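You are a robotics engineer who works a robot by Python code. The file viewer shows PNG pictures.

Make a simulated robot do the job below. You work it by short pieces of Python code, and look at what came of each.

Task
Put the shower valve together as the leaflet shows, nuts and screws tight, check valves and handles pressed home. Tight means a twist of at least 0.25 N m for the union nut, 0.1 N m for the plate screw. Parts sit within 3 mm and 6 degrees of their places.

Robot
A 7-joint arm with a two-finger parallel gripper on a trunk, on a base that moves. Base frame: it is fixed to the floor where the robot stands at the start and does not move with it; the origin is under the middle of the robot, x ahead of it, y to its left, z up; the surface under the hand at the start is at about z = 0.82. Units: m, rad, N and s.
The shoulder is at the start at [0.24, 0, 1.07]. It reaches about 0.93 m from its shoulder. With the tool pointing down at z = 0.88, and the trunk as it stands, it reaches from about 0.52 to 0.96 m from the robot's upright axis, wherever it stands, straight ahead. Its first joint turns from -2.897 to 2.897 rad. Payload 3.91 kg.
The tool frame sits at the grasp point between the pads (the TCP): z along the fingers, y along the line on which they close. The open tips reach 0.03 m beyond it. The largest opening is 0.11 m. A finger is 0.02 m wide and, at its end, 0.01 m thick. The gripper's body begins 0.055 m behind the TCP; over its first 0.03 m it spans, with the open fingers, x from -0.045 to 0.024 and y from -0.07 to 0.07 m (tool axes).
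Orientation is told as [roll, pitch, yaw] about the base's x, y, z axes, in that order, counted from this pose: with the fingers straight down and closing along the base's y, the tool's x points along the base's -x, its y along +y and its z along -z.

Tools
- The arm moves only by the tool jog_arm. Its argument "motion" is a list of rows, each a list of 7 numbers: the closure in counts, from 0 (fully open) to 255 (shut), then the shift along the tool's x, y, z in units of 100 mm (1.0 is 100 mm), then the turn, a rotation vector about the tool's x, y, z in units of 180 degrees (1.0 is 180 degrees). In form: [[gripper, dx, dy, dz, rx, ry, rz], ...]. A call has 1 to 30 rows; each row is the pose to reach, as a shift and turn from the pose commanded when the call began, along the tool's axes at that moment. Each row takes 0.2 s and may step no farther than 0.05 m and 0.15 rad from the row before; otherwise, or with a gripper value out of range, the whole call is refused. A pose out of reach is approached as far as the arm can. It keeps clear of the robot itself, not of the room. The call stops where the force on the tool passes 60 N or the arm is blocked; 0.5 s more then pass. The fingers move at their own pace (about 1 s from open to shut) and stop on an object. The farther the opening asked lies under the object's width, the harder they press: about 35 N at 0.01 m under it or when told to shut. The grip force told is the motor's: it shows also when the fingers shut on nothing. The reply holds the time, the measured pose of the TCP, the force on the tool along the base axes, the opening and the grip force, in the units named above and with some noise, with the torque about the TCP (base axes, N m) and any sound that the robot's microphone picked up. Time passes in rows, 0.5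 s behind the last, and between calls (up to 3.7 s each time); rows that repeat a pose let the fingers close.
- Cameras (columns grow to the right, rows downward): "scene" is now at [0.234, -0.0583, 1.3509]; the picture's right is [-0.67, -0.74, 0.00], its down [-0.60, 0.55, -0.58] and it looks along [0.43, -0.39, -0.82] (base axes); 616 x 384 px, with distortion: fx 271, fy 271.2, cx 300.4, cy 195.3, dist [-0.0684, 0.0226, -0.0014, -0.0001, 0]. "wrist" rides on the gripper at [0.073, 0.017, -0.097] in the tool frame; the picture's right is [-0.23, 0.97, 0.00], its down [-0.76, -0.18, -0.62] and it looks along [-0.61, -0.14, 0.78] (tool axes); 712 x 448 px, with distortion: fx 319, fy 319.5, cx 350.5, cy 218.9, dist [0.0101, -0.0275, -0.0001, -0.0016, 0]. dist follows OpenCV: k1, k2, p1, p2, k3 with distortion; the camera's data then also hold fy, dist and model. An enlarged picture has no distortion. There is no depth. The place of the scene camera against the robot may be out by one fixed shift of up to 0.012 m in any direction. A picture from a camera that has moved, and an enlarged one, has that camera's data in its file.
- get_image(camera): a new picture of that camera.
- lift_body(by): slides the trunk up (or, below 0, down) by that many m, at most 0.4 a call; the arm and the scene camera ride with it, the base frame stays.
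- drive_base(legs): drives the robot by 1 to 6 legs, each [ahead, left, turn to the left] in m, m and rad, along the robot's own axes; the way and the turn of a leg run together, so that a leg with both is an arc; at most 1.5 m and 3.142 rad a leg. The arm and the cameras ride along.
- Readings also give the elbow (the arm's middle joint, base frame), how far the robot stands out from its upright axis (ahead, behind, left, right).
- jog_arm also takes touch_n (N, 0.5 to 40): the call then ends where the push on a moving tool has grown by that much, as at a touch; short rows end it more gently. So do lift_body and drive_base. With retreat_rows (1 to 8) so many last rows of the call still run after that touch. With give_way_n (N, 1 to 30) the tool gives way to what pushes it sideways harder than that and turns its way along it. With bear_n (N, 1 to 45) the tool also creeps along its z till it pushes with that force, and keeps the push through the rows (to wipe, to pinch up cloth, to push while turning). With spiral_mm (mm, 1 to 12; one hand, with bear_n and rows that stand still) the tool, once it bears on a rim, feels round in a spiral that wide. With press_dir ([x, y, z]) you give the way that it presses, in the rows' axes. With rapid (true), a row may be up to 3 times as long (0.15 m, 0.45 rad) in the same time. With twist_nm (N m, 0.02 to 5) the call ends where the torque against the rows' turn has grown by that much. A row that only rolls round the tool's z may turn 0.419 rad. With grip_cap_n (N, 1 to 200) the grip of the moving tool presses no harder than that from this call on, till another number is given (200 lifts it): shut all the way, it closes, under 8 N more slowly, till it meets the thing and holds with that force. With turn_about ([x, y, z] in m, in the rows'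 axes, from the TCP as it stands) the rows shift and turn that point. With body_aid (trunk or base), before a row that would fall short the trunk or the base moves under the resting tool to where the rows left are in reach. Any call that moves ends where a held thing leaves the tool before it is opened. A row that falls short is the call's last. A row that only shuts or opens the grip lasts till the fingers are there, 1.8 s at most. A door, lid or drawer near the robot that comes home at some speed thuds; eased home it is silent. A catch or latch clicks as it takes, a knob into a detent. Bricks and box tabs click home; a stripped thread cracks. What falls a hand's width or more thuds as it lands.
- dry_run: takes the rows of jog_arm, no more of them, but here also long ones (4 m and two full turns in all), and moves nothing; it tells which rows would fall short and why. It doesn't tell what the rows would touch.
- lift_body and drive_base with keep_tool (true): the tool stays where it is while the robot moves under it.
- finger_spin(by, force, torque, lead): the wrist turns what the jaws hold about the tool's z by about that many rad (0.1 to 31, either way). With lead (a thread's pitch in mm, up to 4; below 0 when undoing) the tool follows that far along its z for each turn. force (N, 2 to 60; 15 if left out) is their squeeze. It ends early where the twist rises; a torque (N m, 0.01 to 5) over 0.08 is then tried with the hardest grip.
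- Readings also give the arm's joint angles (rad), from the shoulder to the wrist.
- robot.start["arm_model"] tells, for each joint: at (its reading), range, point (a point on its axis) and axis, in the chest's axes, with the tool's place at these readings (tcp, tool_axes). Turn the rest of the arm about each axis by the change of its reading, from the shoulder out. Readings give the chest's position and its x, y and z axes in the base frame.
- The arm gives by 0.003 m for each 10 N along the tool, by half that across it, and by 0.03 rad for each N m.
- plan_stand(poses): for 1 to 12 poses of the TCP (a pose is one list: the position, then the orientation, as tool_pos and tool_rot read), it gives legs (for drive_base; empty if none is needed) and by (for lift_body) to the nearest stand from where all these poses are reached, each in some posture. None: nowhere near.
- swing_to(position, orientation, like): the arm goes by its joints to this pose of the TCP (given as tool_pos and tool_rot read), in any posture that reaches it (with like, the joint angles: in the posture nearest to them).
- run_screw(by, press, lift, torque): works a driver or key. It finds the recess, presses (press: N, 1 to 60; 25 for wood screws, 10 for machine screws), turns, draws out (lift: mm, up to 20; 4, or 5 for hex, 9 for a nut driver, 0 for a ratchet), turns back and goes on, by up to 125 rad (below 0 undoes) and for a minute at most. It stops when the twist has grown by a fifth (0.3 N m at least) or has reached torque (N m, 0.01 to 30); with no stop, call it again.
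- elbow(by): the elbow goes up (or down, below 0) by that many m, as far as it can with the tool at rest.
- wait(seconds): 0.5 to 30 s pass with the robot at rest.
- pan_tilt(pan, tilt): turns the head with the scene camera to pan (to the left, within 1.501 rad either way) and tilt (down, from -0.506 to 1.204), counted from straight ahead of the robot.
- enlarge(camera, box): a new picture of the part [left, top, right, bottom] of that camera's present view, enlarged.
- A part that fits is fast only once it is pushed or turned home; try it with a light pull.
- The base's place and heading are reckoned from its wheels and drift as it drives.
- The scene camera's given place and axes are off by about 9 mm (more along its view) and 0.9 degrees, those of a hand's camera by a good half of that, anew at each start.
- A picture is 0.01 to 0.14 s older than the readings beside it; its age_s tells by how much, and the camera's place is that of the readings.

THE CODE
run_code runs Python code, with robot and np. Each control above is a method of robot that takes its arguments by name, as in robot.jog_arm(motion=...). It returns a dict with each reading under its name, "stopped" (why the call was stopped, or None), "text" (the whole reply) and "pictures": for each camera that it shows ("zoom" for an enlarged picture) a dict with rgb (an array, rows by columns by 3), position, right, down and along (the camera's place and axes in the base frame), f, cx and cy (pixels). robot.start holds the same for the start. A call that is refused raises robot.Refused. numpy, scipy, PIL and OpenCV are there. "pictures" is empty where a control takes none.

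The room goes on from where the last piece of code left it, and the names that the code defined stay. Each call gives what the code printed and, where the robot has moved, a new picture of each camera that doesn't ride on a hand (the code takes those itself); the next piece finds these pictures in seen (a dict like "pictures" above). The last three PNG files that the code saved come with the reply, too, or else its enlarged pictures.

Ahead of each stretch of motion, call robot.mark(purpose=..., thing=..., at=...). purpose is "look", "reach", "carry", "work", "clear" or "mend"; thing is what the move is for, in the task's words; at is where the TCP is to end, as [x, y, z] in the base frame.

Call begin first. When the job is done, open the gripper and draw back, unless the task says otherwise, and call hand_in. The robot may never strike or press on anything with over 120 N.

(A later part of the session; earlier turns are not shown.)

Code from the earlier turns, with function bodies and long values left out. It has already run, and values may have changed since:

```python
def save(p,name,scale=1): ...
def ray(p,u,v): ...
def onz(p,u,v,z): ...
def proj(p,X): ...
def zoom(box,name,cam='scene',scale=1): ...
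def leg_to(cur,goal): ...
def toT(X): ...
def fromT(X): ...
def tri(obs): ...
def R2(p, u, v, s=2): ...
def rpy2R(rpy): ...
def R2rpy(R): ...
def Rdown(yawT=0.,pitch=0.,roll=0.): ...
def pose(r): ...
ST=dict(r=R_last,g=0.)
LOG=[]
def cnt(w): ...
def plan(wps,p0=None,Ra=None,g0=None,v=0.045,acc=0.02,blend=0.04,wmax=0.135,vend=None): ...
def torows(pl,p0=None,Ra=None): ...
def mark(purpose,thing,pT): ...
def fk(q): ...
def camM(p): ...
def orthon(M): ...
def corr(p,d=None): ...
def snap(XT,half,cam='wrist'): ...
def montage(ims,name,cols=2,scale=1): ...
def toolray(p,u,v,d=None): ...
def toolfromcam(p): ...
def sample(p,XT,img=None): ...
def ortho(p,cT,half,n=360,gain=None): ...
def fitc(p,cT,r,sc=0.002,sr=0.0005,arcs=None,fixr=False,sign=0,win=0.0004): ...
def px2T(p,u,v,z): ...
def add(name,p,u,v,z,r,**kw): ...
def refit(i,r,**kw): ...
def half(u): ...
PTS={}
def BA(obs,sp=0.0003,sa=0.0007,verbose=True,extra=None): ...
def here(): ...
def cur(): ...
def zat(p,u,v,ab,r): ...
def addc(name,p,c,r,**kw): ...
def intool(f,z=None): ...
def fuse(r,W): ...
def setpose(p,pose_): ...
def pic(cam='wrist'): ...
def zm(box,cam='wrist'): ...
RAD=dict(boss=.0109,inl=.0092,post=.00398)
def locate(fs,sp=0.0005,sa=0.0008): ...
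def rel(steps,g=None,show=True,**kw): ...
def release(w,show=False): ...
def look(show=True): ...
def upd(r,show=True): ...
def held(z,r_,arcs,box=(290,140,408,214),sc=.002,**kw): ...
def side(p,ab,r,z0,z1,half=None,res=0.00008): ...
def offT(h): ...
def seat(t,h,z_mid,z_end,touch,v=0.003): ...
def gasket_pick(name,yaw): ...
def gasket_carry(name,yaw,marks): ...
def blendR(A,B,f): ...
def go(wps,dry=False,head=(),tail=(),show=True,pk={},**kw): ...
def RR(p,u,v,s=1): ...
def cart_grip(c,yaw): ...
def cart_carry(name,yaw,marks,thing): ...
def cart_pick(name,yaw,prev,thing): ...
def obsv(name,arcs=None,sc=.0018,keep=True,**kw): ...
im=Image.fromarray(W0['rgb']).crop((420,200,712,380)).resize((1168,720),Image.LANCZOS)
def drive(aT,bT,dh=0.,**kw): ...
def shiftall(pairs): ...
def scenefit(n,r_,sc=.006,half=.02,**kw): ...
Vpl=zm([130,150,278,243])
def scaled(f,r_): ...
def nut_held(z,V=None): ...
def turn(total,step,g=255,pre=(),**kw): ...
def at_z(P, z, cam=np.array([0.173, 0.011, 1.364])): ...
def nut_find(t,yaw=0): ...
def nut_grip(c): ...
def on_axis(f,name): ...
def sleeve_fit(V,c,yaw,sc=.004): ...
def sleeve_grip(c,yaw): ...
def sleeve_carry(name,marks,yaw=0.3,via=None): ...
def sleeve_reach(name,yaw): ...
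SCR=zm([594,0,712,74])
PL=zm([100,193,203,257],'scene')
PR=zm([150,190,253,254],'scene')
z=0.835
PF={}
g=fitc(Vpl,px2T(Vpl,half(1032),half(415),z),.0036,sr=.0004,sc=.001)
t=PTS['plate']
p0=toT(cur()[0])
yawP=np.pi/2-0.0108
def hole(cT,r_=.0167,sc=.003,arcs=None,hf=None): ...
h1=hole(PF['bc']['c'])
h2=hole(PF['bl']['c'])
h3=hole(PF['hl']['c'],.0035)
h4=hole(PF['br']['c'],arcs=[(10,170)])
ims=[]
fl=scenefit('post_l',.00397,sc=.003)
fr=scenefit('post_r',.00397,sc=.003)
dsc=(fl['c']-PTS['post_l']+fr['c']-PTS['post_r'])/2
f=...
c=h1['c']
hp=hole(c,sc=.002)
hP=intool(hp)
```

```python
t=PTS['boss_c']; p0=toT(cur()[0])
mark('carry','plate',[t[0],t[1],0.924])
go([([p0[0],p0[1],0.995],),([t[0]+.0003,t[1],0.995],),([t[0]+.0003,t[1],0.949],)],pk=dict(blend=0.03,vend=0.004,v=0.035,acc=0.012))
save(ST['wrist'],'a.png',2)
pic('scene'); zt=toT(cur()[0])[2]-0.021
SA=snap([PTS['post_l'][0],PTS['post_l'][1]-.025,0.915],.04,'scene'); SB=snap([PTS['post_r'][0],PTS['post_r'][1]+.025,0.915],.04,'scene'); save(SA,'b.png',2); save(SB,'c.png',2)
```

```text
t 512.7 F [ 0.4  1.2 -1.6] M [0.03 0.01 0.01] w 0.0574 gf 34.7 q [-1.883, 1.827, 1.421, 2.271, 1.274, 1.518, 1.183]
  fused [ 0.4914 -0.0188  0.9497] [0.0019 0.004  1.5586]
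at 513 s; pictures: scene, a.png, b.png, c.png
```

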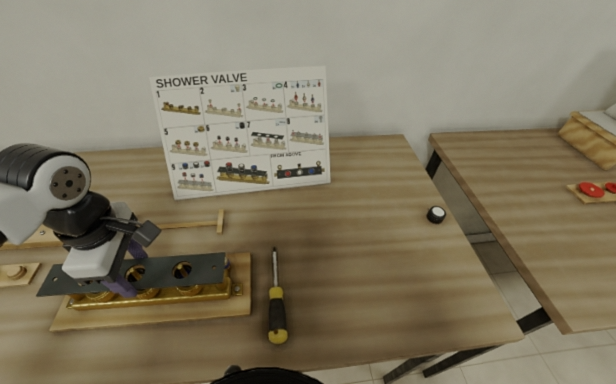

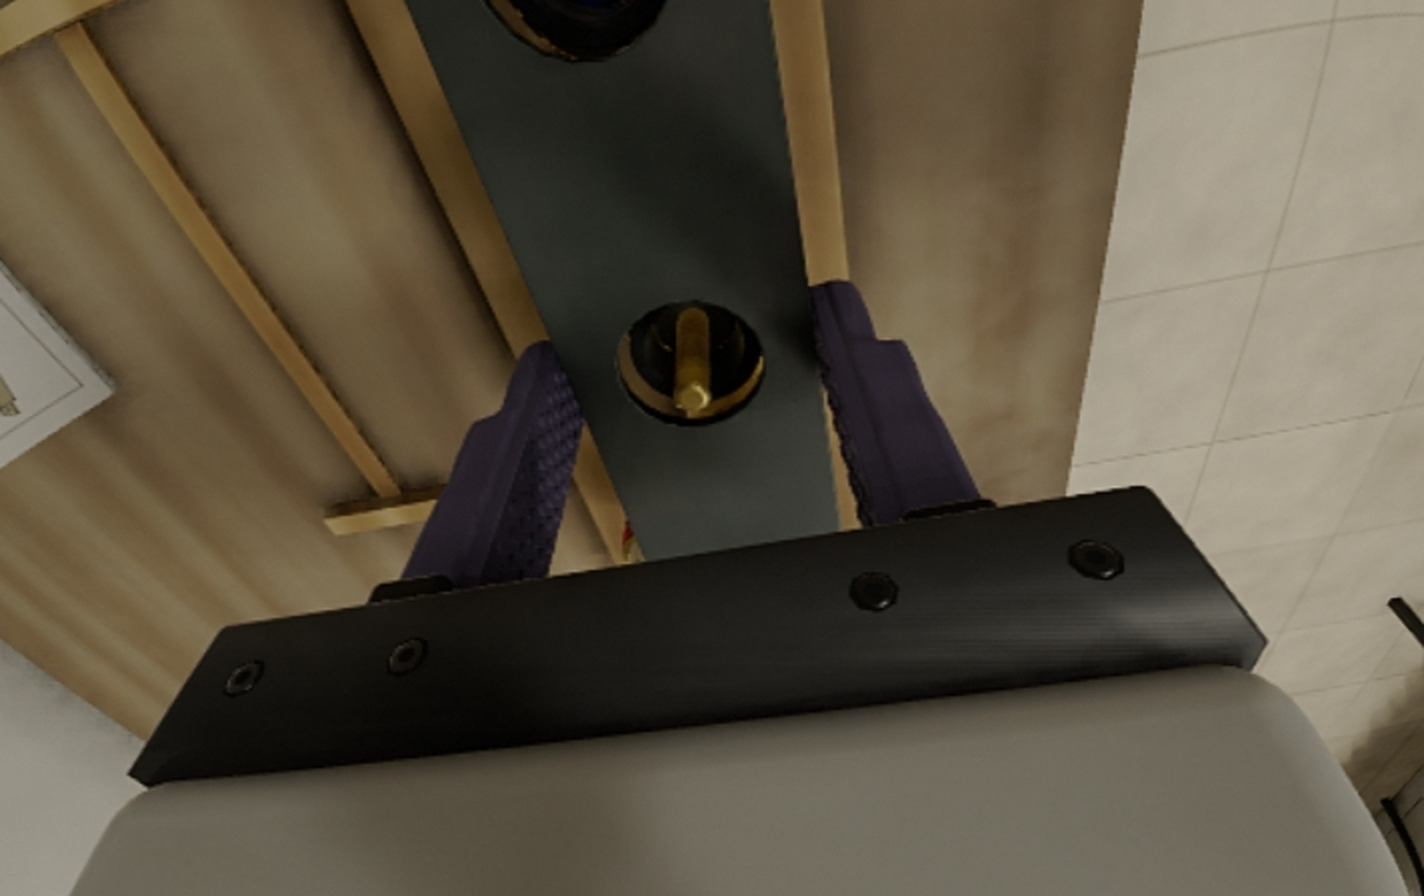

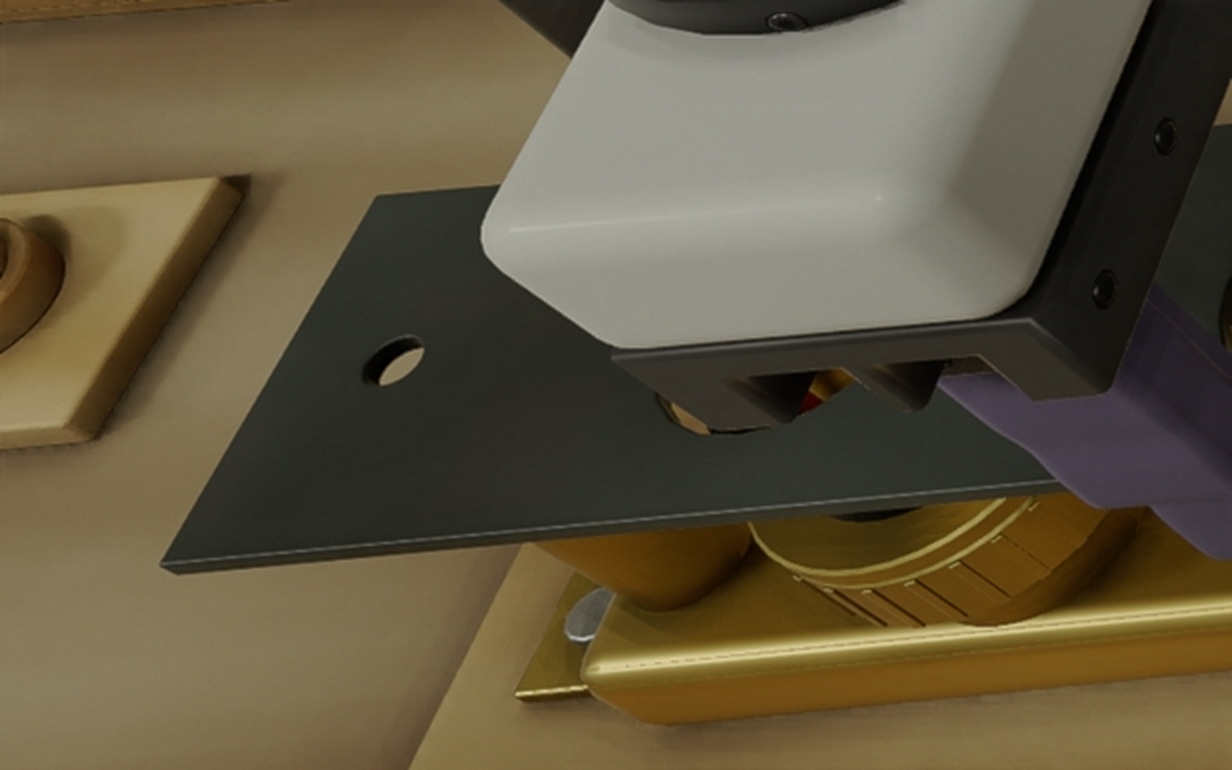

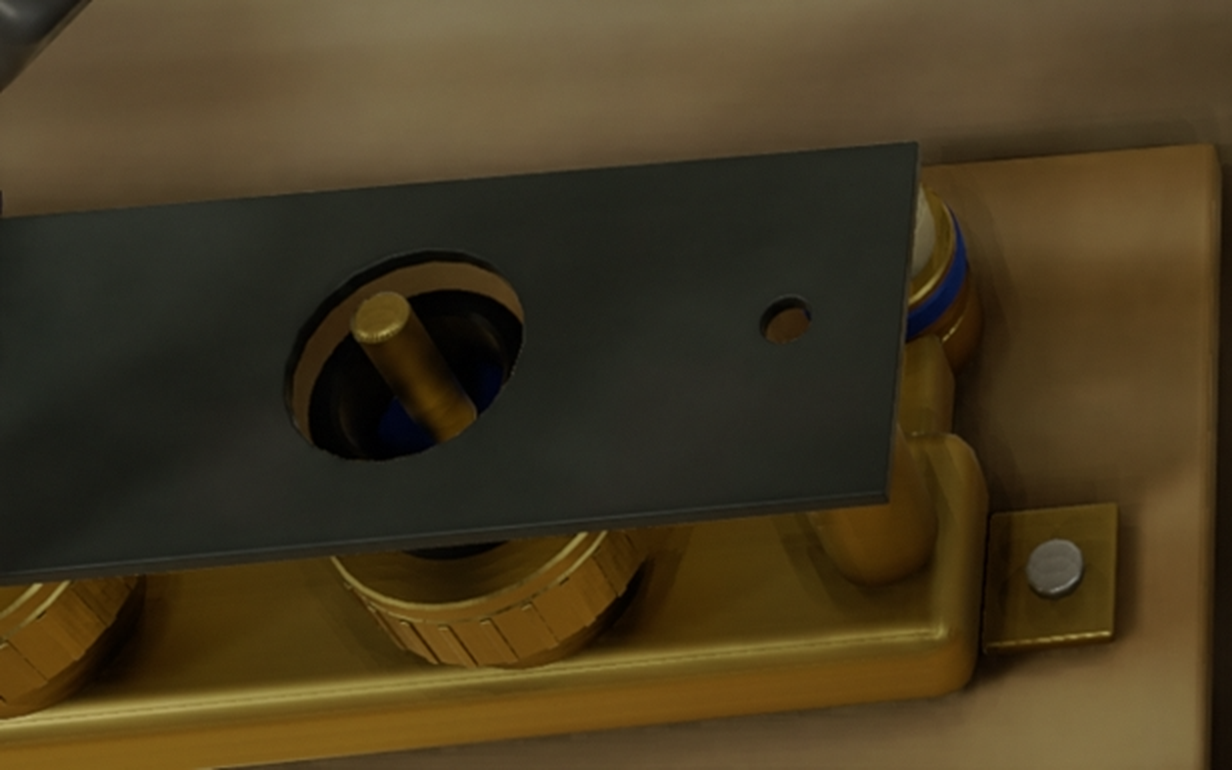

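```python
def plate_scene(zt,g=None):
    pic('scene'); out=[]
    for n in ('post_l','post_r'):
        c=np.array([PTS[n][0],PTS[n][1],zt])+dsc; f=fitc(snap(c,.02,'scene'),c,.00365,sr=.0001,sc=.0025,win=.0002); out.append(f)
    L=np.linalg.norm(out[0]['c']-out[1]['c']); o=toT(corr(out[0]['p'])['position']); cs=[o+(f['c']-o)*0.27/L for f in out]
    print('span',round(L,5),'z by span',round(cs[0][2],4))
    for f,c,n in zip(out,cs,('post_l','post_r')): print(' ',n,'hole-post mm (given z)',((f['c']-PTS[n]-dsc)[:2]*1e3).round(2),'(by span)',((c-PTS[n]-dsc)[:2]*1e3).round(2),round(f['r'],5),round(f['err'],3))
    return out
out=plate_scene(zt)
p=toT(cur()[0]); V=zm([290,135,408,225])
hh=fitc(V,[p[0],p[1],zt],.0167,sr=.0002,sc=.001,win=.0002); print('hole',hh['c'].round(4),hh['r'],intool(hh).round(4))
sv=fitc(V,[t[0],t[1],0.919],.016,sr=0,sc=.002,arcs=[(25,155)],sign=1,fixr=True,win=.0002); print('sleeve',sv['c'].round(4),sv['err'],'hole - sleeve mm',((hh['c']-sv['c'])*1e3).round(2))
montage([x['im'] for x in out+[hh,sv]],'a.png',4); save(V,'b.png',2)
```

```text
span 0.26961 z by span 0.9281
  post_l hole-post mm (given z) [ 0.35 -0.4 ] (by span) [0.69 0.16] 0.00367 0.014
  post_r hole-post mm (given z) [0.49 0.02] (by span) [0.83 0.19] 0.00355 0.011
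hole [ 0.4916 -0.0189  0.9287] 0.016736070853949726 [-0.     -0.0002  0.021 ]
sleeve [ 0.4904 -0.0183  0.919 ] 0.023539895320411064 hole - sleeve mm [ 1.15 -0.6   9.7 ]
at 513 s; pictures: a.png, b.png
```

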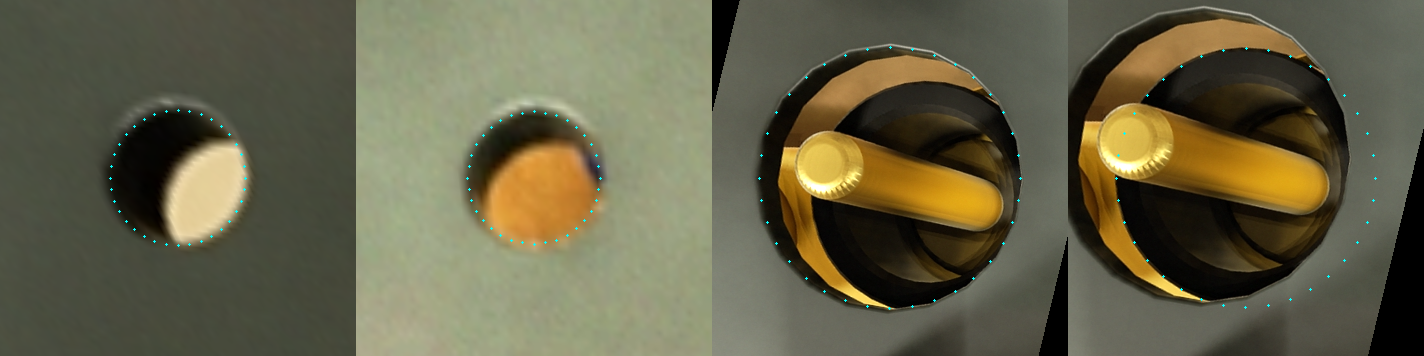

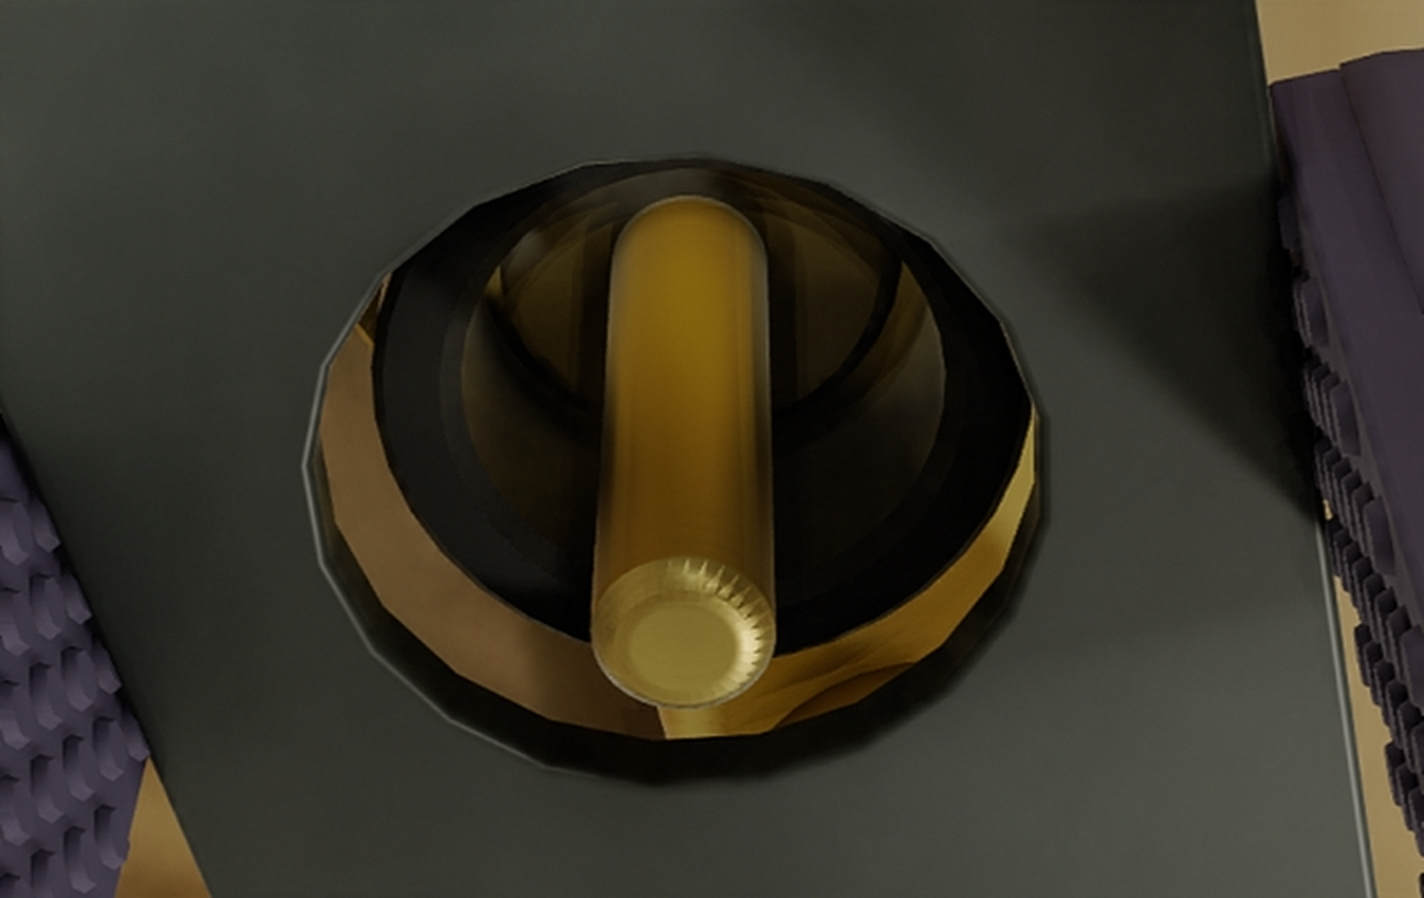

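```python
p=toT(cur()[0]); a_,b_=p[0]-.0006,p[1]+.00015
r=go([([a_,b_,0.9465],),([a_,b_,0.919],)],pk=dict(v=0.003,acc=0.003,blend=0.002),touch_n=6)
zt=toT(cur()[0])[2]-0.021; print('plate top',zt)
out=plate_scene(zt); save(zm([255,110,443,255]),'a.png',2); montage([x['im'] for x in out],'b.png')
```

```text
t 515.4 F [0.9 0.1 0. ] M [ 0.   -0.02 -0.04] w 0.0576 gf 35.5 q [-1.88, 1.801, 1.482, 2.288, 1.335, 1.485, 1.173]
   > stopped in row 11: the force on the tool changed by as much as was asked; the commanded pose now lies on the row's line, as far along as the tool got
  fused [ 0.491  -0.0176  0.9243] [1.300e-03 3.100e-03 1.559e+00]
plate top 0.9032706726837717
span 0.26976 z by span 0.9029
  post_l hole-post mm (given z) [-0.09  0.06] (by span) [0.12 0.4 ] 0.00354 0.015
  post_r hole-post mm (given z) [-0.04  0.33] (by span) [0.17 0.44] 0.00354 0.012
at 515 s; pictures: scene, a.png, b.png
```

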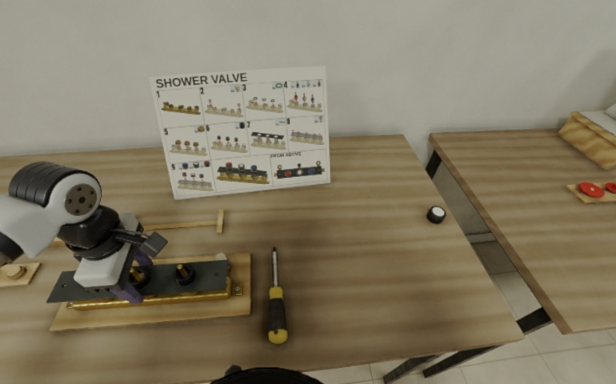

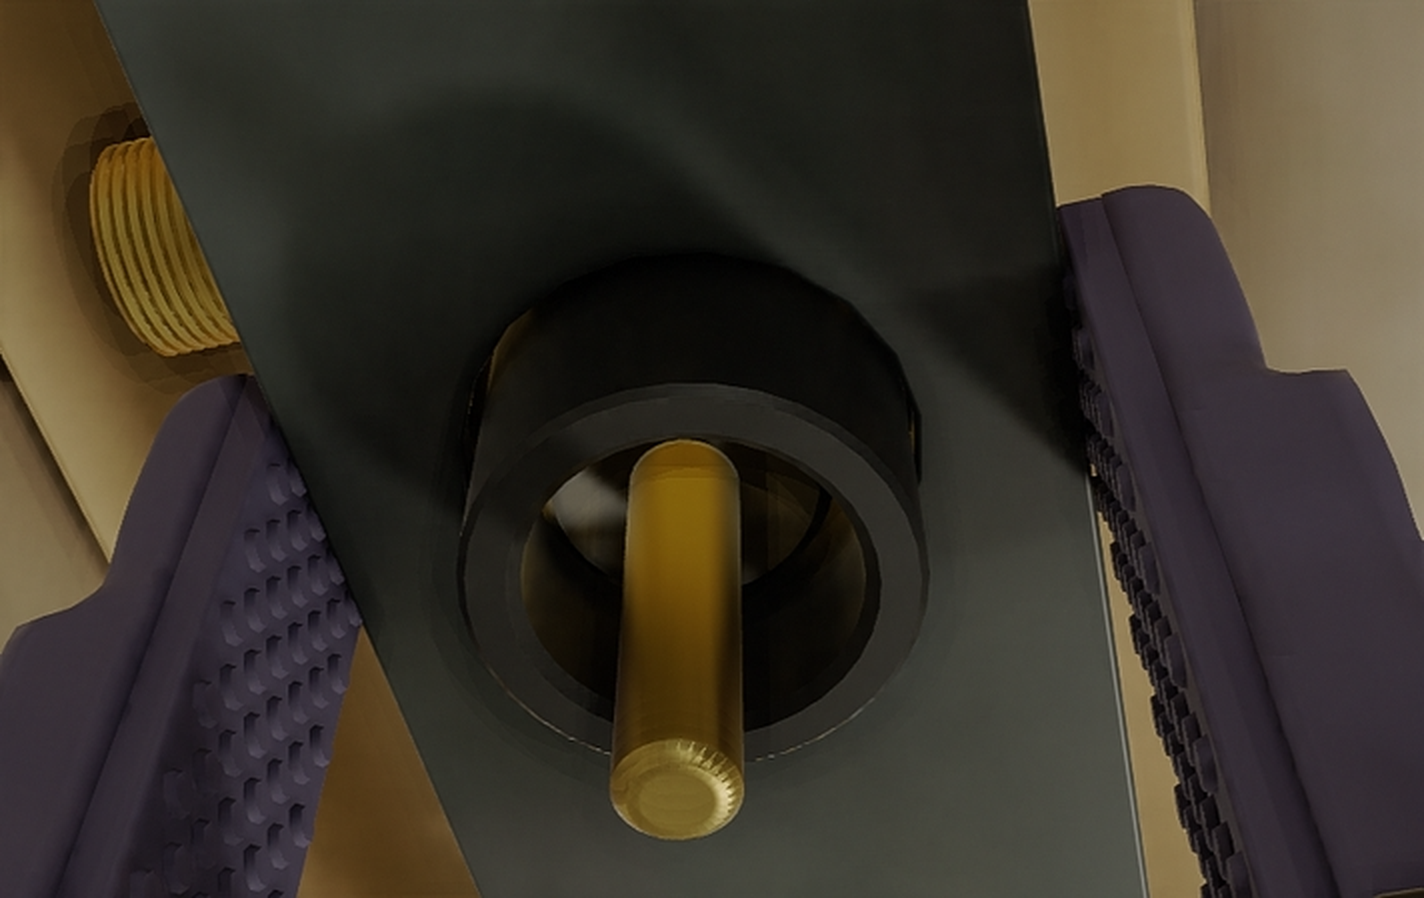

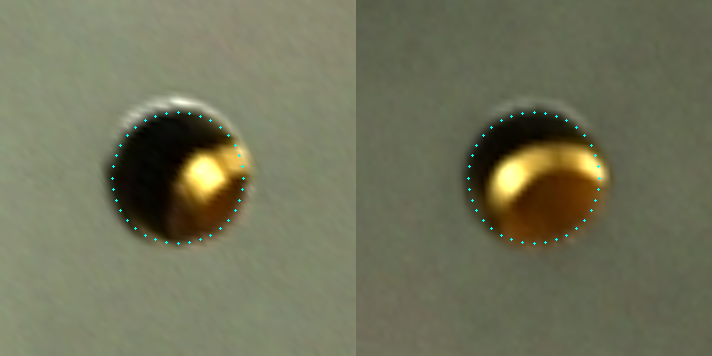

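```python
c=px2T(SCR,half(896),half(390),.8445); f=fitc(SCR,c,.0041,sr=.0003,sc=.001,win=.0002); print(f['c'].round(4),f['r'],PTS['s2'].round(4))
t=PTS['s2'].copy(); p0=toT(cur()[0])
mark('clear','plate',[p0[0],p0[1],0.985]); release(0.074)
mark('reach','plate screw',[t[0],t[1],0.870])
go([([p0[0],p0[1],1.0],),([t[0],t[1],0.955],Rdown(1.25),cnt(.026)),([t[0],t[1],0.884],)],pk=dict(blend=0.028,vend=0.004))
save(ST['wrist'],'a.png',2)
Vs2=snap(t,.012); save(Vs2,'b.png',2)
```

```text
[0.663  0.2451 0.8445] 0.00434463261792536 [0.6641 0.2452 0.8454]
   > mean force: [-0.36, -0.14, 0.02]
t 519.2 F [0.  0.1 0.1] M [ 0.05 -0.03 -0.01] w 0.0263 gf 0.2 q [-1.344, 1.641, 1.625, 1.009, 1.482, 1.564, 2.225]
  fused [0.664  0.2448 0.8856] [0.     0.0016 1.2523]
at 519 s; pictures: scene, a.png, b.png
```

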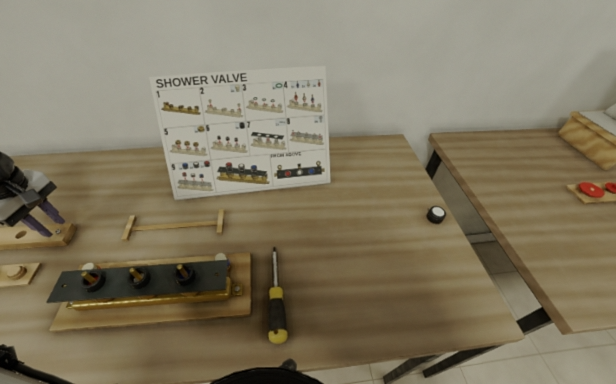

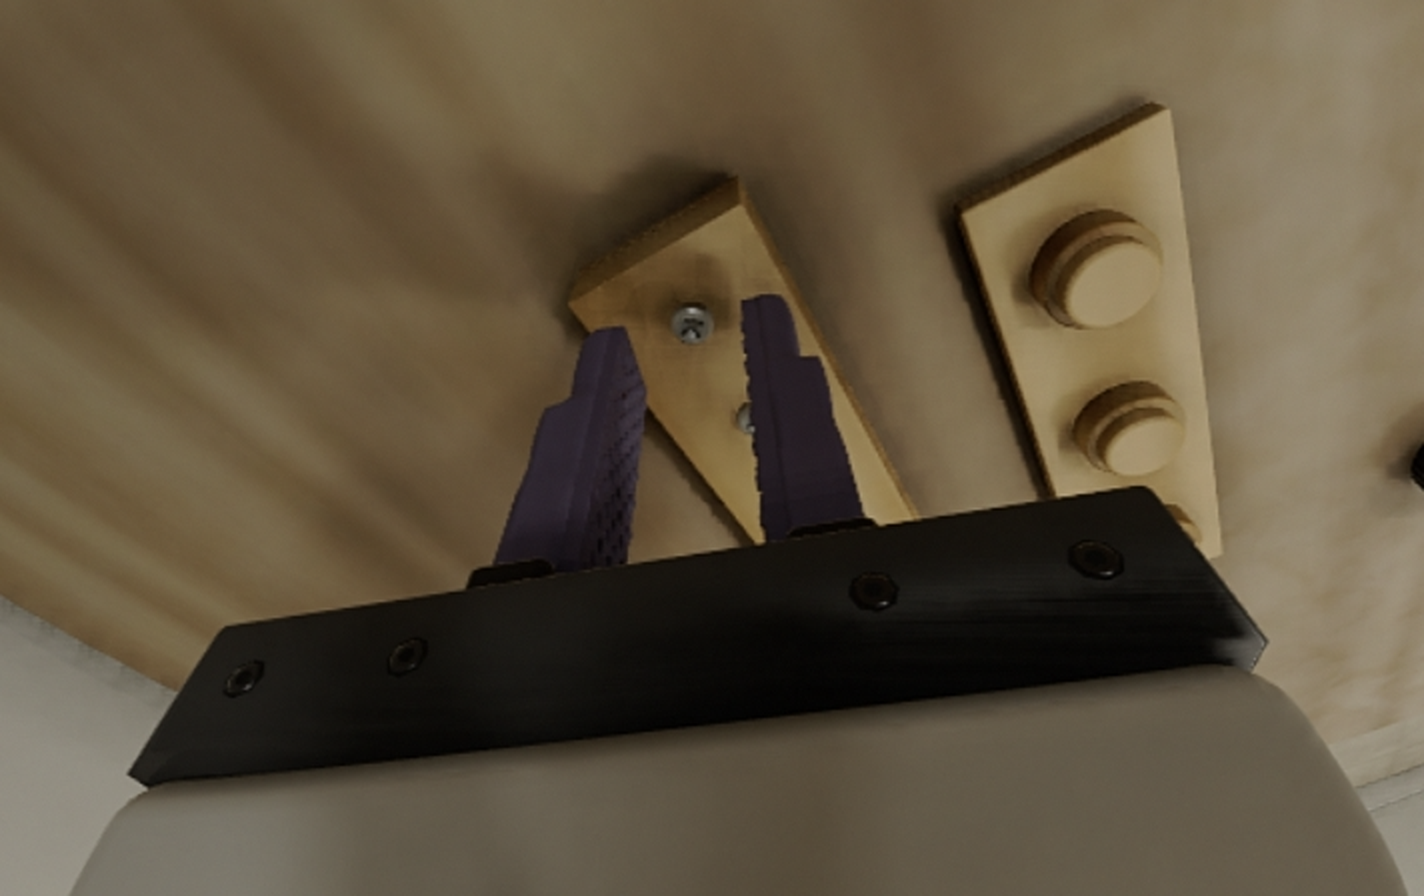

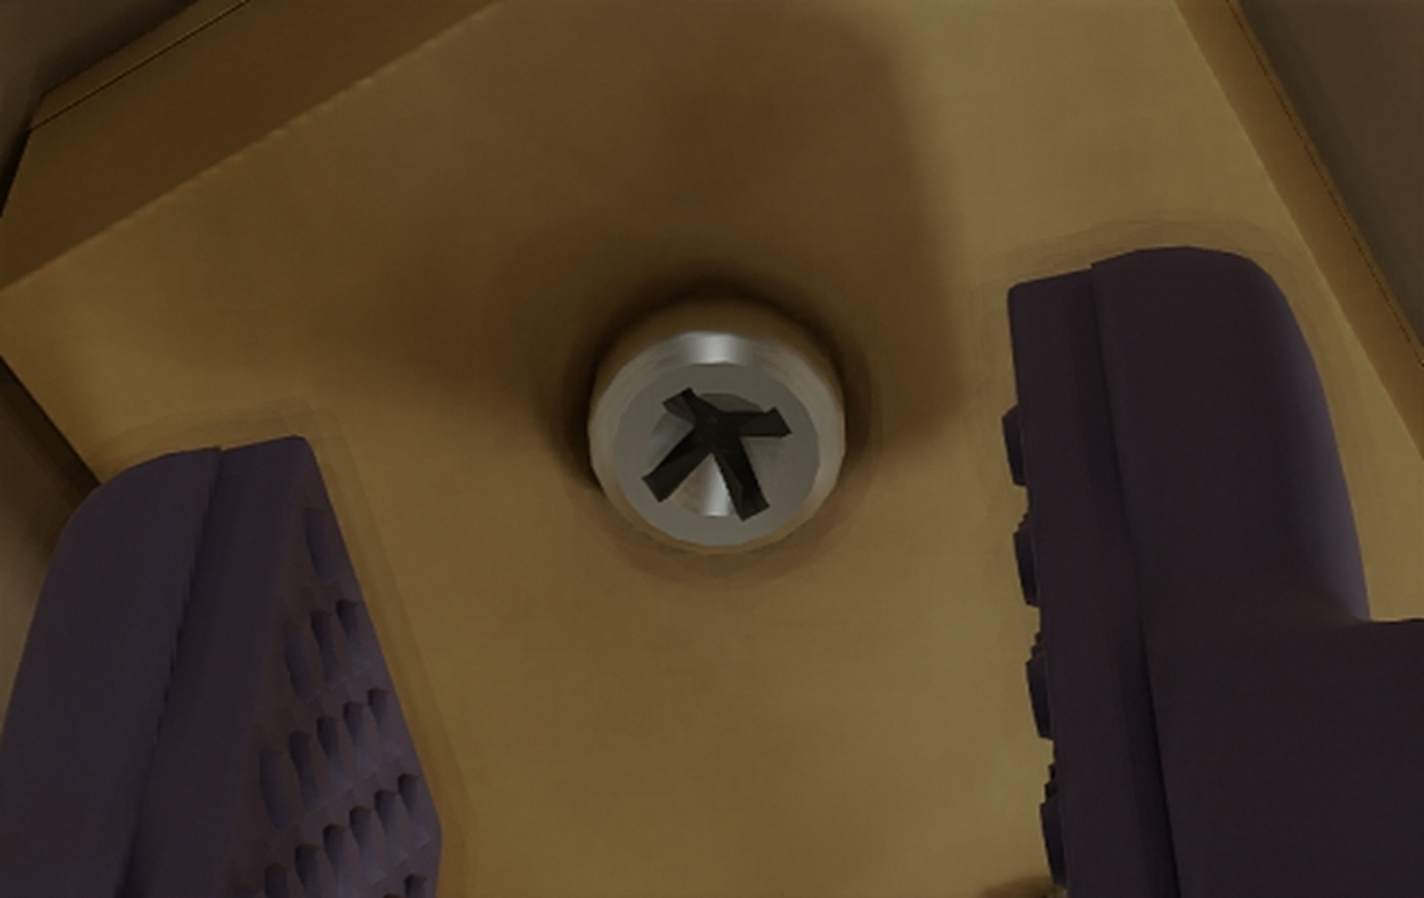

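```python
import inspect
print(cur())
print({k:np.round(v,4) for k,v in PTS.items()})
save(Vs2,'Vs2.png',1)
```

```text
(array([ 0.680705  , -0.19341282,  0.88555442]), array([[-8.12529944e-01, -5.82917998e-01, -1.30327565e-03],
       [-5.82917318e-01,  8.12530988e-01, -8.90988275e-04],
       [ 1.57832495e-03,  3.57472928e-05, -9.99998754e-01]]))
{'boss_c': array([ 0.4908, -0.0178,  0.8841]), 'boss_l': array([0.4917, 0.0622, 0.8841]), 'boss_r': array([ 0.4899, -0.0979,  0.8841]), 'cv1': array([0.3946, 0.1853, 0.8481]), 'g1': array([0.5713, 0.4109, 0.8396]), 'inl_b': array([ 0.5395, -0.1485,  0.8633]), 'inl_r': array([0.5425, 0.1116, 0.8633]), 'post_l': array([0.4924, 0.1171, 0.8992]), 'post_r': array([ 0.4894, -0.1529,  0.8992]), 'red': array([0.4542, 0.4385, 0.8479]), 'blue': array([0.3911, 0.2996, 0.8434]), 'g3': array([0.57  , 0.2908, 0.8396]), 'cv2': array([ 0.4999, -0.4696,  0.848 ]), 'nut2': array([ 0.8513, -0.5298,  0.8399]), 'nut3': array([ 0.7614, -0.5566,  0.8399]), 'white': array([ 0.6279, -0.6669,  0.845 ]), 'sl1': array([0.4914, 0.2494, 0.845 ]), 'sl2': array([0.7774, 0.1501, 0.845 ]), 'sl3': array([ 0.7009, -0.2898,  0.845 ]), 'nut1': array([0.9229, 0.1532, 0.84  ]), 'plate': array([ 0.6708, -0.0206,  0.835 ]), 'tip': array([ 0.5887, -0.2569,  0.825 ]), 'hend': array([ 0.3822, -0.2522,  0.835 ]), 'lf_l': array([ 0.7677, -0.0015,  0.82  ]), 'lf_r': array([ 0.7799, -0.4293,  0.82  ]), 'g2': array([0.5706, 0.3508, 0.8396]), 's2': array([0.6641, 0.2452, 0.8454]), 's1': array([0.6643, 0.2801, 0.8454]), 'cw': array([0.664 , 0.3313, 0.852 ]), 'cr': array([0.665 , 0.3906, 0.852 ]), 'cb': array([0.6657, 0.4499, 0.852 ])}
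at 519 s; pictures: Vs2.png
```

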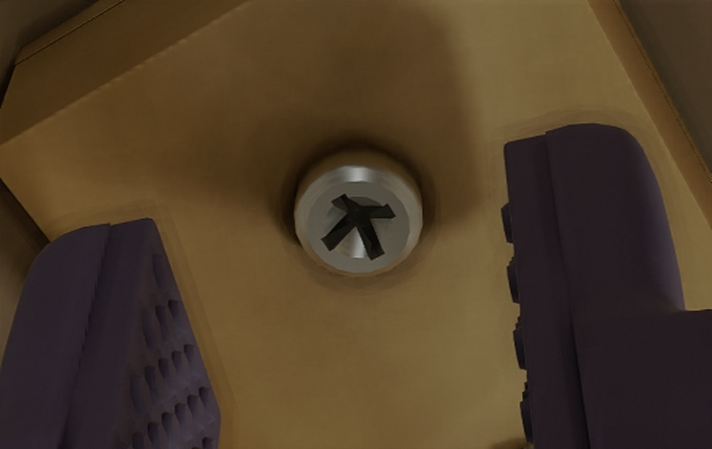

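```python
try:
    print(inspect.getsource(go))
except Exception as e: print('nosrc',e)
print(Vs2.keys())
for z in (0.8445,0.845):
    c,r,err,im=fitc(Vs2,np.array([0.664,0.245,z]),0.0041,sc=0.002,sr=0.0006)
    print(z,c,r,err)
montage([im],'fit.png',1)
print(toT(cur()[0]))
print(ST['r']['text'])
look()
save(ST['wrist'],'w.png',1); save(ST['scene'],'s.png',2)
```

```text
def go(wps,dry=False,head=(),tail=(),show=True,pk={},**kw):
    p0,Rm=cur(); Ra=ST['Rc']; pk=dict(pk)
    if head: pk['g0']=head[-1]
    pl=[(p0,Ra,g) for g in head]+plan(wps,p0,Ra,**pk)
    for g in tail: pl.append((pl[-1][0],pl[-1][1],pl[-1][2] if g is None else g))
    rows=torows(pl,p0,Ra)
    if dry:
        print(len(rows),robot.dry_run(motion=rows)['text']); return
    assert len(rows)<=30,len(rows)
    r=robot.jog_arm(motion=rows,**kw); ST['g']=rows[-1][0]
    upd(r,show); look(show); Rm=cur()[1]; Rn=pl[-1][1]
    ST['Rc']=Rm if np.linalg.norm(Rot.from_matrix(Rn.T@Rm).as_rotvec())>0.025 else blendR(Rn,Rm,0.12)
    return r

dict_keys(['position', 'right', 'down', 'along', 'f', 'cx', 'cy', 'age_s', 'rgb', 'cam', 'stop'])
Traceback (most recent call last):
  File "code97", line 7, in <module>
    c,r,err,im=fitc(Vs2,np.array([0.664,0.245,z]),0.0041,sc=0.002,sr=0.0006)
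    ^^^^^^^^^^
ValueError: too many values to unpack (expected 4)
at 519 s; pictures: none, as the robot has not moved
```

```python
fs=[]
for z in (0.8445,0.8455):
    f=fitc(Vs2,np.array([0.664,0.245,z]),0.0041,sc=0.002,sr=0.0006,win=.0002)
    print(z,f['c'].round(4),f['r'],f['err']); fs.append(f)
f2=fitc(Vs2,np.array([0.664,0.245,0.8435]),0.005,sc=0.002,sr=0.0003,win=.0002,arcs=[(160,350)])
print(f2['c'].round(4),f2['r'],f2['err'])
montage([f['im'] for f in fs]+[f2['im'],side(Vs2,fs[0]['c'],0.005,0.835,0.851,res=0.00005)],'fit.png',4)
print(toT(cur()[0]))
print(ST['r']['text'])
look(); pic('scene')
save(ST['wrist'],'w.png',1); save(ST['scene'],'s.png',2)
```

```text
0.8445 [0.6644 0.2455 0.8445] 0.004361971892802344 0.014245077106868169
0.8455 [0.6641 0.2451 0.8455] 0.0043330100705877665 0.014161638608433877
[0.6645 0.2456 0.8435] 0.0054149753008920255 0.026363220296911957
[0.66397651 0.2447509  0.88555442]
clock: 519.2
tool_pos: [0.6813, -0.1945, 0.8858]
tool_rot: [-0.001, 0.001, 0.622]
contact_force: [0.1, 0.1, 0.1]
torque: [0.02, -0.05, -0.01]
gripper_width: 0.0263
finger_force: 0.2
joint angles: [-1.344, 1.641, 1.625, 1.009, 1.482, 1.564, 2.225]
elbow: [0.325, -0.1216, 1.0912]
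joints allow a turn about the tool's z of: [0.698, -5.236]
trunk travel left (down, up): [-0.582, 0.101]
robot x, y, heading: [-0.1632, -0.1903, -0.631]
stands out: [0.744, 0.34, 0.542, 0.34]
chest position: [-0.0486, -0.2723, 1.0677]
chest axes: [[0.8078, -0.5895, 0.0], [0.5895, 0.8078, 0.0], [0.0, 0.0, 1.0]]
head pan, tilt: [-0.099, 0.819]
  fused [0.664  0.2448 0.8856] [0.     0.0016 1.2523]
at 519 s; pictures: fit.png, w.png, s.png
```

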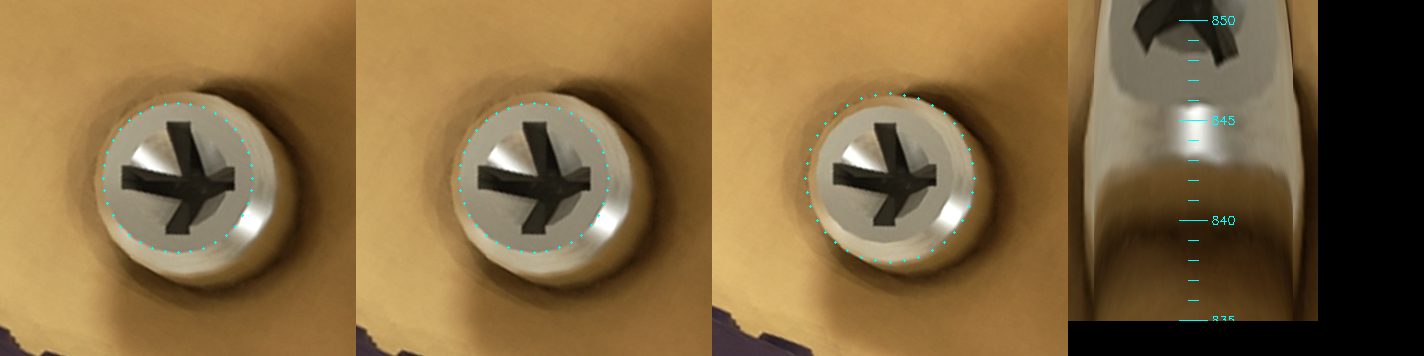

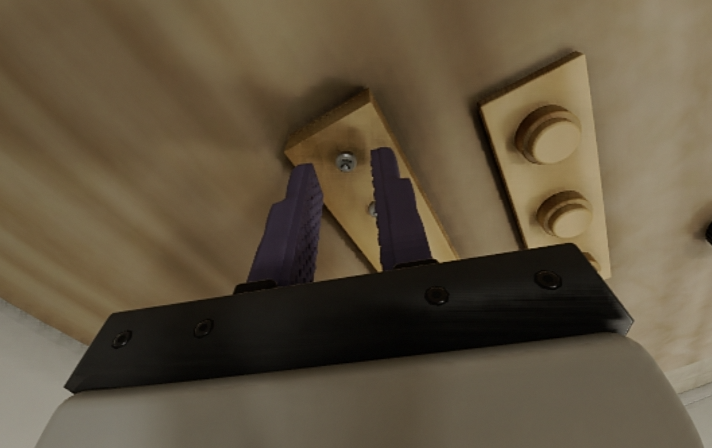

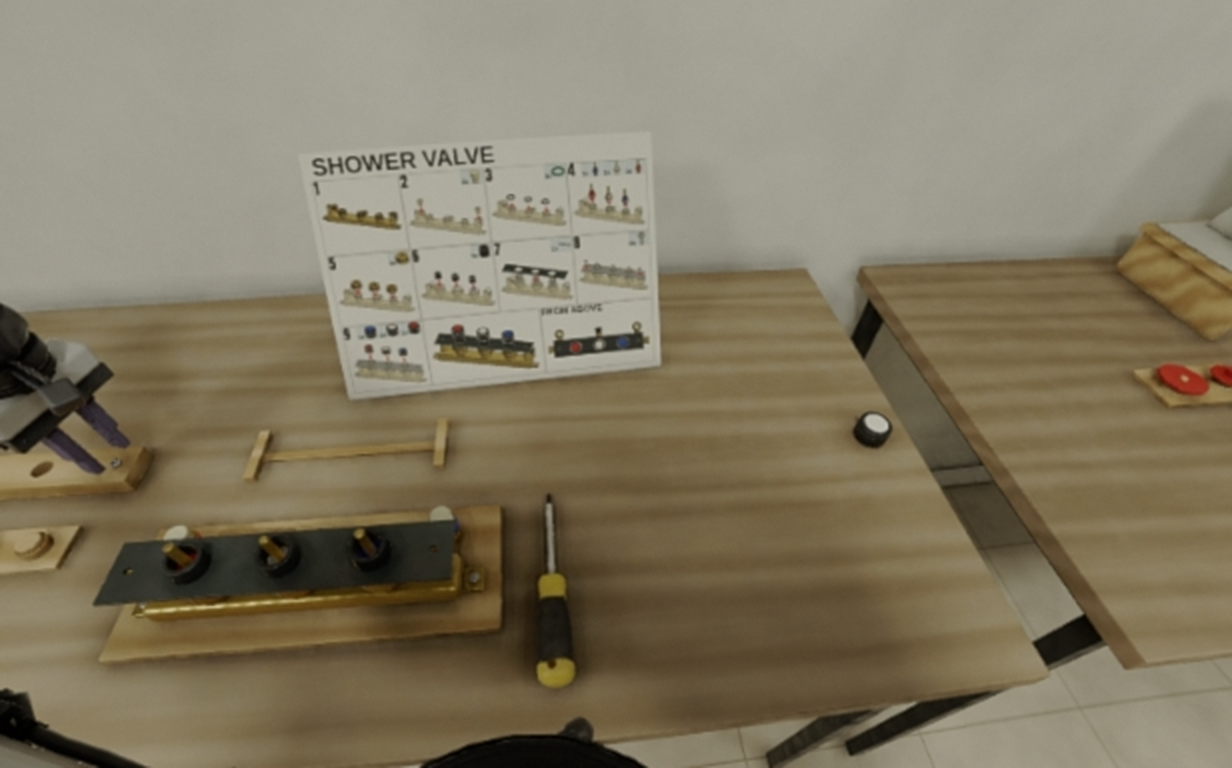

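```python
print(RAD)
mark('reach','plate screw',[0.664,0.2453,0.8703])
r=go([([0.6640,0.2453,0.876],None,cnt(0.021)),([0.6640,0.2453,0.8700],None,cnt(0.019))],pk=dict(v=0.004,acc=0.004,blend=0.002,vend=0.0015),touch_n=3)
V=zm((290,120,420,202))
f=fitc(V,np.array([0.664,0.245,0.845]),0.00433,sc=0.002,sr=0.0002,win=.0002); print(f['c'].round(4),f['r'],intool(f).round(4))
montage([V['rgb'],f['im']],'fit.png',2)
```

```text
{'boss': 0.0109, 'inl': 0.0092, 'post': 0.00407}
t 520.8 F [0.7 1.1 0.2] M [-0.02 -0.01  0.02] w 0.0231 gf 0.0 q [-1.344, 1.623, 1.635, 1.007, 1.492, 1.546, 2.227]
   > stopped in row 5: the force on the tool changed by as much as was asked; the commanded pose now lies on the row's line, as far along as the tool got
  fused [0.6638 0.2461 0.8724] [6.0000e-04 2.0000e-04 1.2533e+00]
[0.6643 0.2455 0.845 ] 0.004352067414661832 [ 0.0005 -0.0007  0.0274]
at 521 s; pictures: scene, fit.png
```

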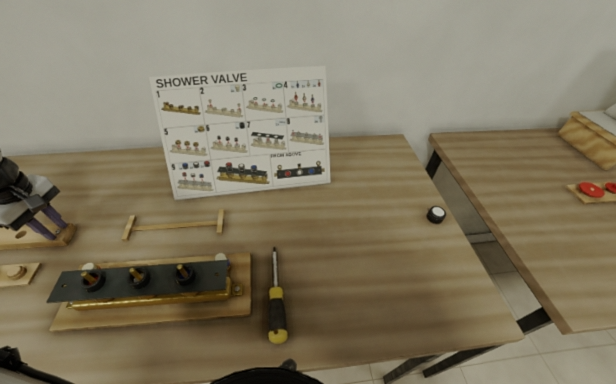

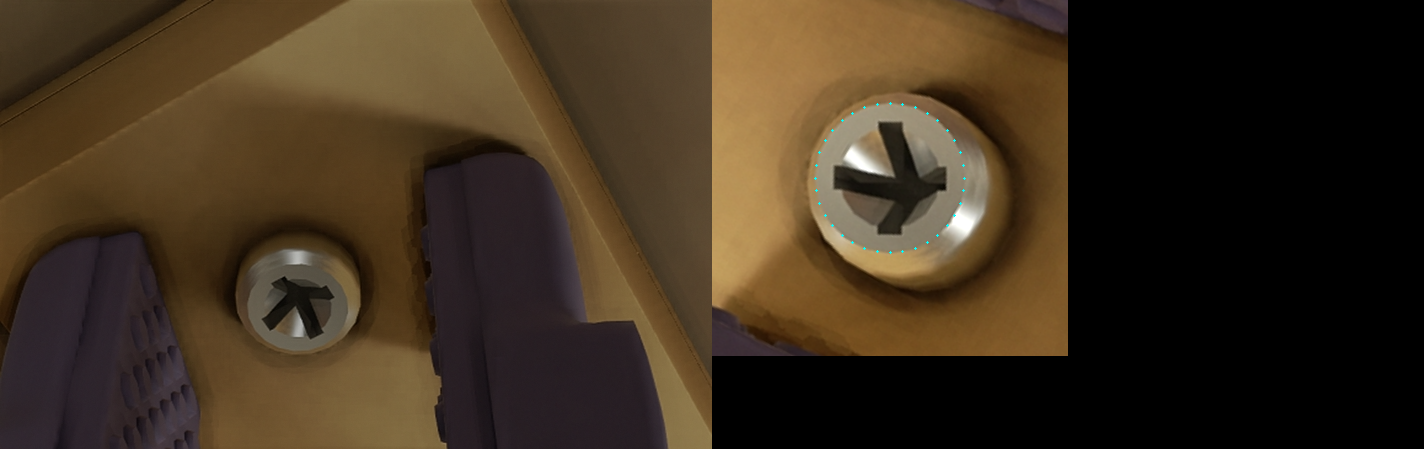

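```python
print(r['text'])
q=corr(V); pt,Rt=toolfromcam(V)
o=Rt.T@(q['position']-pt)
for name,(u,v) in dict(left=(140,234),right=(427,168)).items():
    d=Rt.T@ray(q,u,v)
    for x in (0.008,0.009,0.01,0.011):
        s=(x-o[0])/d[0]; print(name,x,(o+s*d).round(4))
print(o)
save(V,'V.png',2)
for L in LOG[-4:]: print(L['clock'],toT(L['tool_pos']).round(4),toT(L['contact_force']).round(1),L['gripper_width'])
```

```text
clock: 520.8
tool_pos: [0.681, -0.1916, 0.8716]
tool_rot: [-0.001, -0.001, 0.622]
contact_force: [1.2, 0.5, 0.2]
torque: [-0.02, 0.0, 0.02]
gripper_width: 0.0231
finger_force: 0.0
joint angles: [-1.344, 1.623, 1.635, 1.007, 1.492, 1.546, 2.227]
elbow: [0.3269, -0.1218, 1.0839]
joints allow a turn about the tool's z of: [0.698, -5.236]
trunk travel left (down, up): [-0.582, 0.101]
robot x, y, heading: [-0.1632, -0.1903, -0.631]
stands out: [0.743, 0.34, 0.543, 0.34]
chest position: [-0.0486, -0.2723, 1.0677]
chest axes: [[0.8078, -0.5895, 0.0], [0.5895, 0.8078, 0.0], [0.0, 0.0, 1.0]]
head pan, tilt: [-0.099, 0.819]
stopped in row 5: the force on the tool changed by as much as was asked; the commanded pose now lies on the row's line, as far along as the tool got
left 0.008 [ 0.008  -0.0131  0.0322]
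left 0.009 [ 0.009  -0.0126  0.0302]
left 0.01 [ 0.01   -0.0121  0.0283]
left 0.011 [ 0.011  -0.0116  0.0263]
right 0.008 [0.008  0.0125 0.0333]
right 0.009 [0.009  0.0126 0.0314]
right 0.01 [0.01   0.0127 0.0294]
right 0.011 [0.011  0.0128 0.0274]
[ 0.07674675  0.01999458 -0.10324647]
515.4 [ 0.4906 -0.018   0.9233] [0.9 0.1 0. ] 0.0576
516.2 [ 0.4907 -0.0181  0.9233] [-0.3  0.8  0.7] 0.0745
519.2 [0.6651 0.2442 0.8858] [0.  0.1 0.1] 0.0263
520.8 [0.6631 0.2464 0.8716] [0.7 1.1 0.2] 0.0231
at 521 s; pictures: V.png
```

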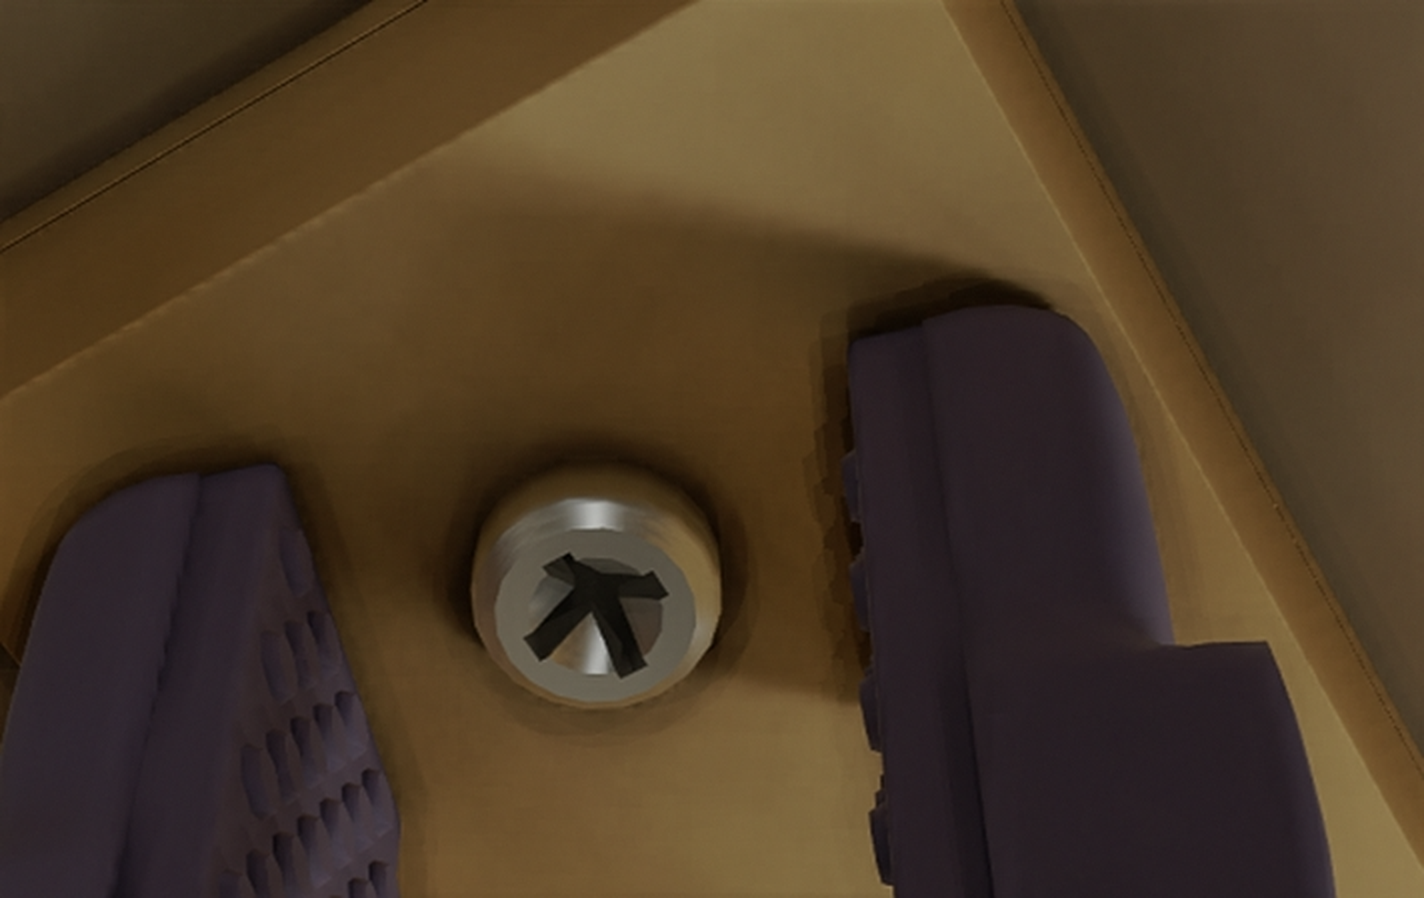

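```python
d=offT([0.0004,-0.0005,0]); print(d)
r=rel([(d[0],d[1],0.0001,cnt(0.017)),(d[0],d[1],0.0001,255)])
hs=held(0.0274,0.00434,[(160,350)],box=(290,120,420,202))
montage([hs['p']['rgb'],hs['im']],'fit.png',2)
```

```text
[ 3.50146849e-04 -5.36094337e-04 -2.15100850e-07]
t 521.5 F [-0.1 -0.3  1.2] M [-0.02 -0.03 -0.05] w 0.0095 gf 34.8 q [-1.347, 1.625, 1.635, 1.016, 1.492, 1.545, 2.222]
  fused [0.6633 0.2451 0.8726] [-2.0000e-04 -9.0000e-04  1.2523e+00]
  held r 0.00448 in tool [ 0.0019 -0.0005  0.0274]
at 522 s; pictures: scene, fit.png
```

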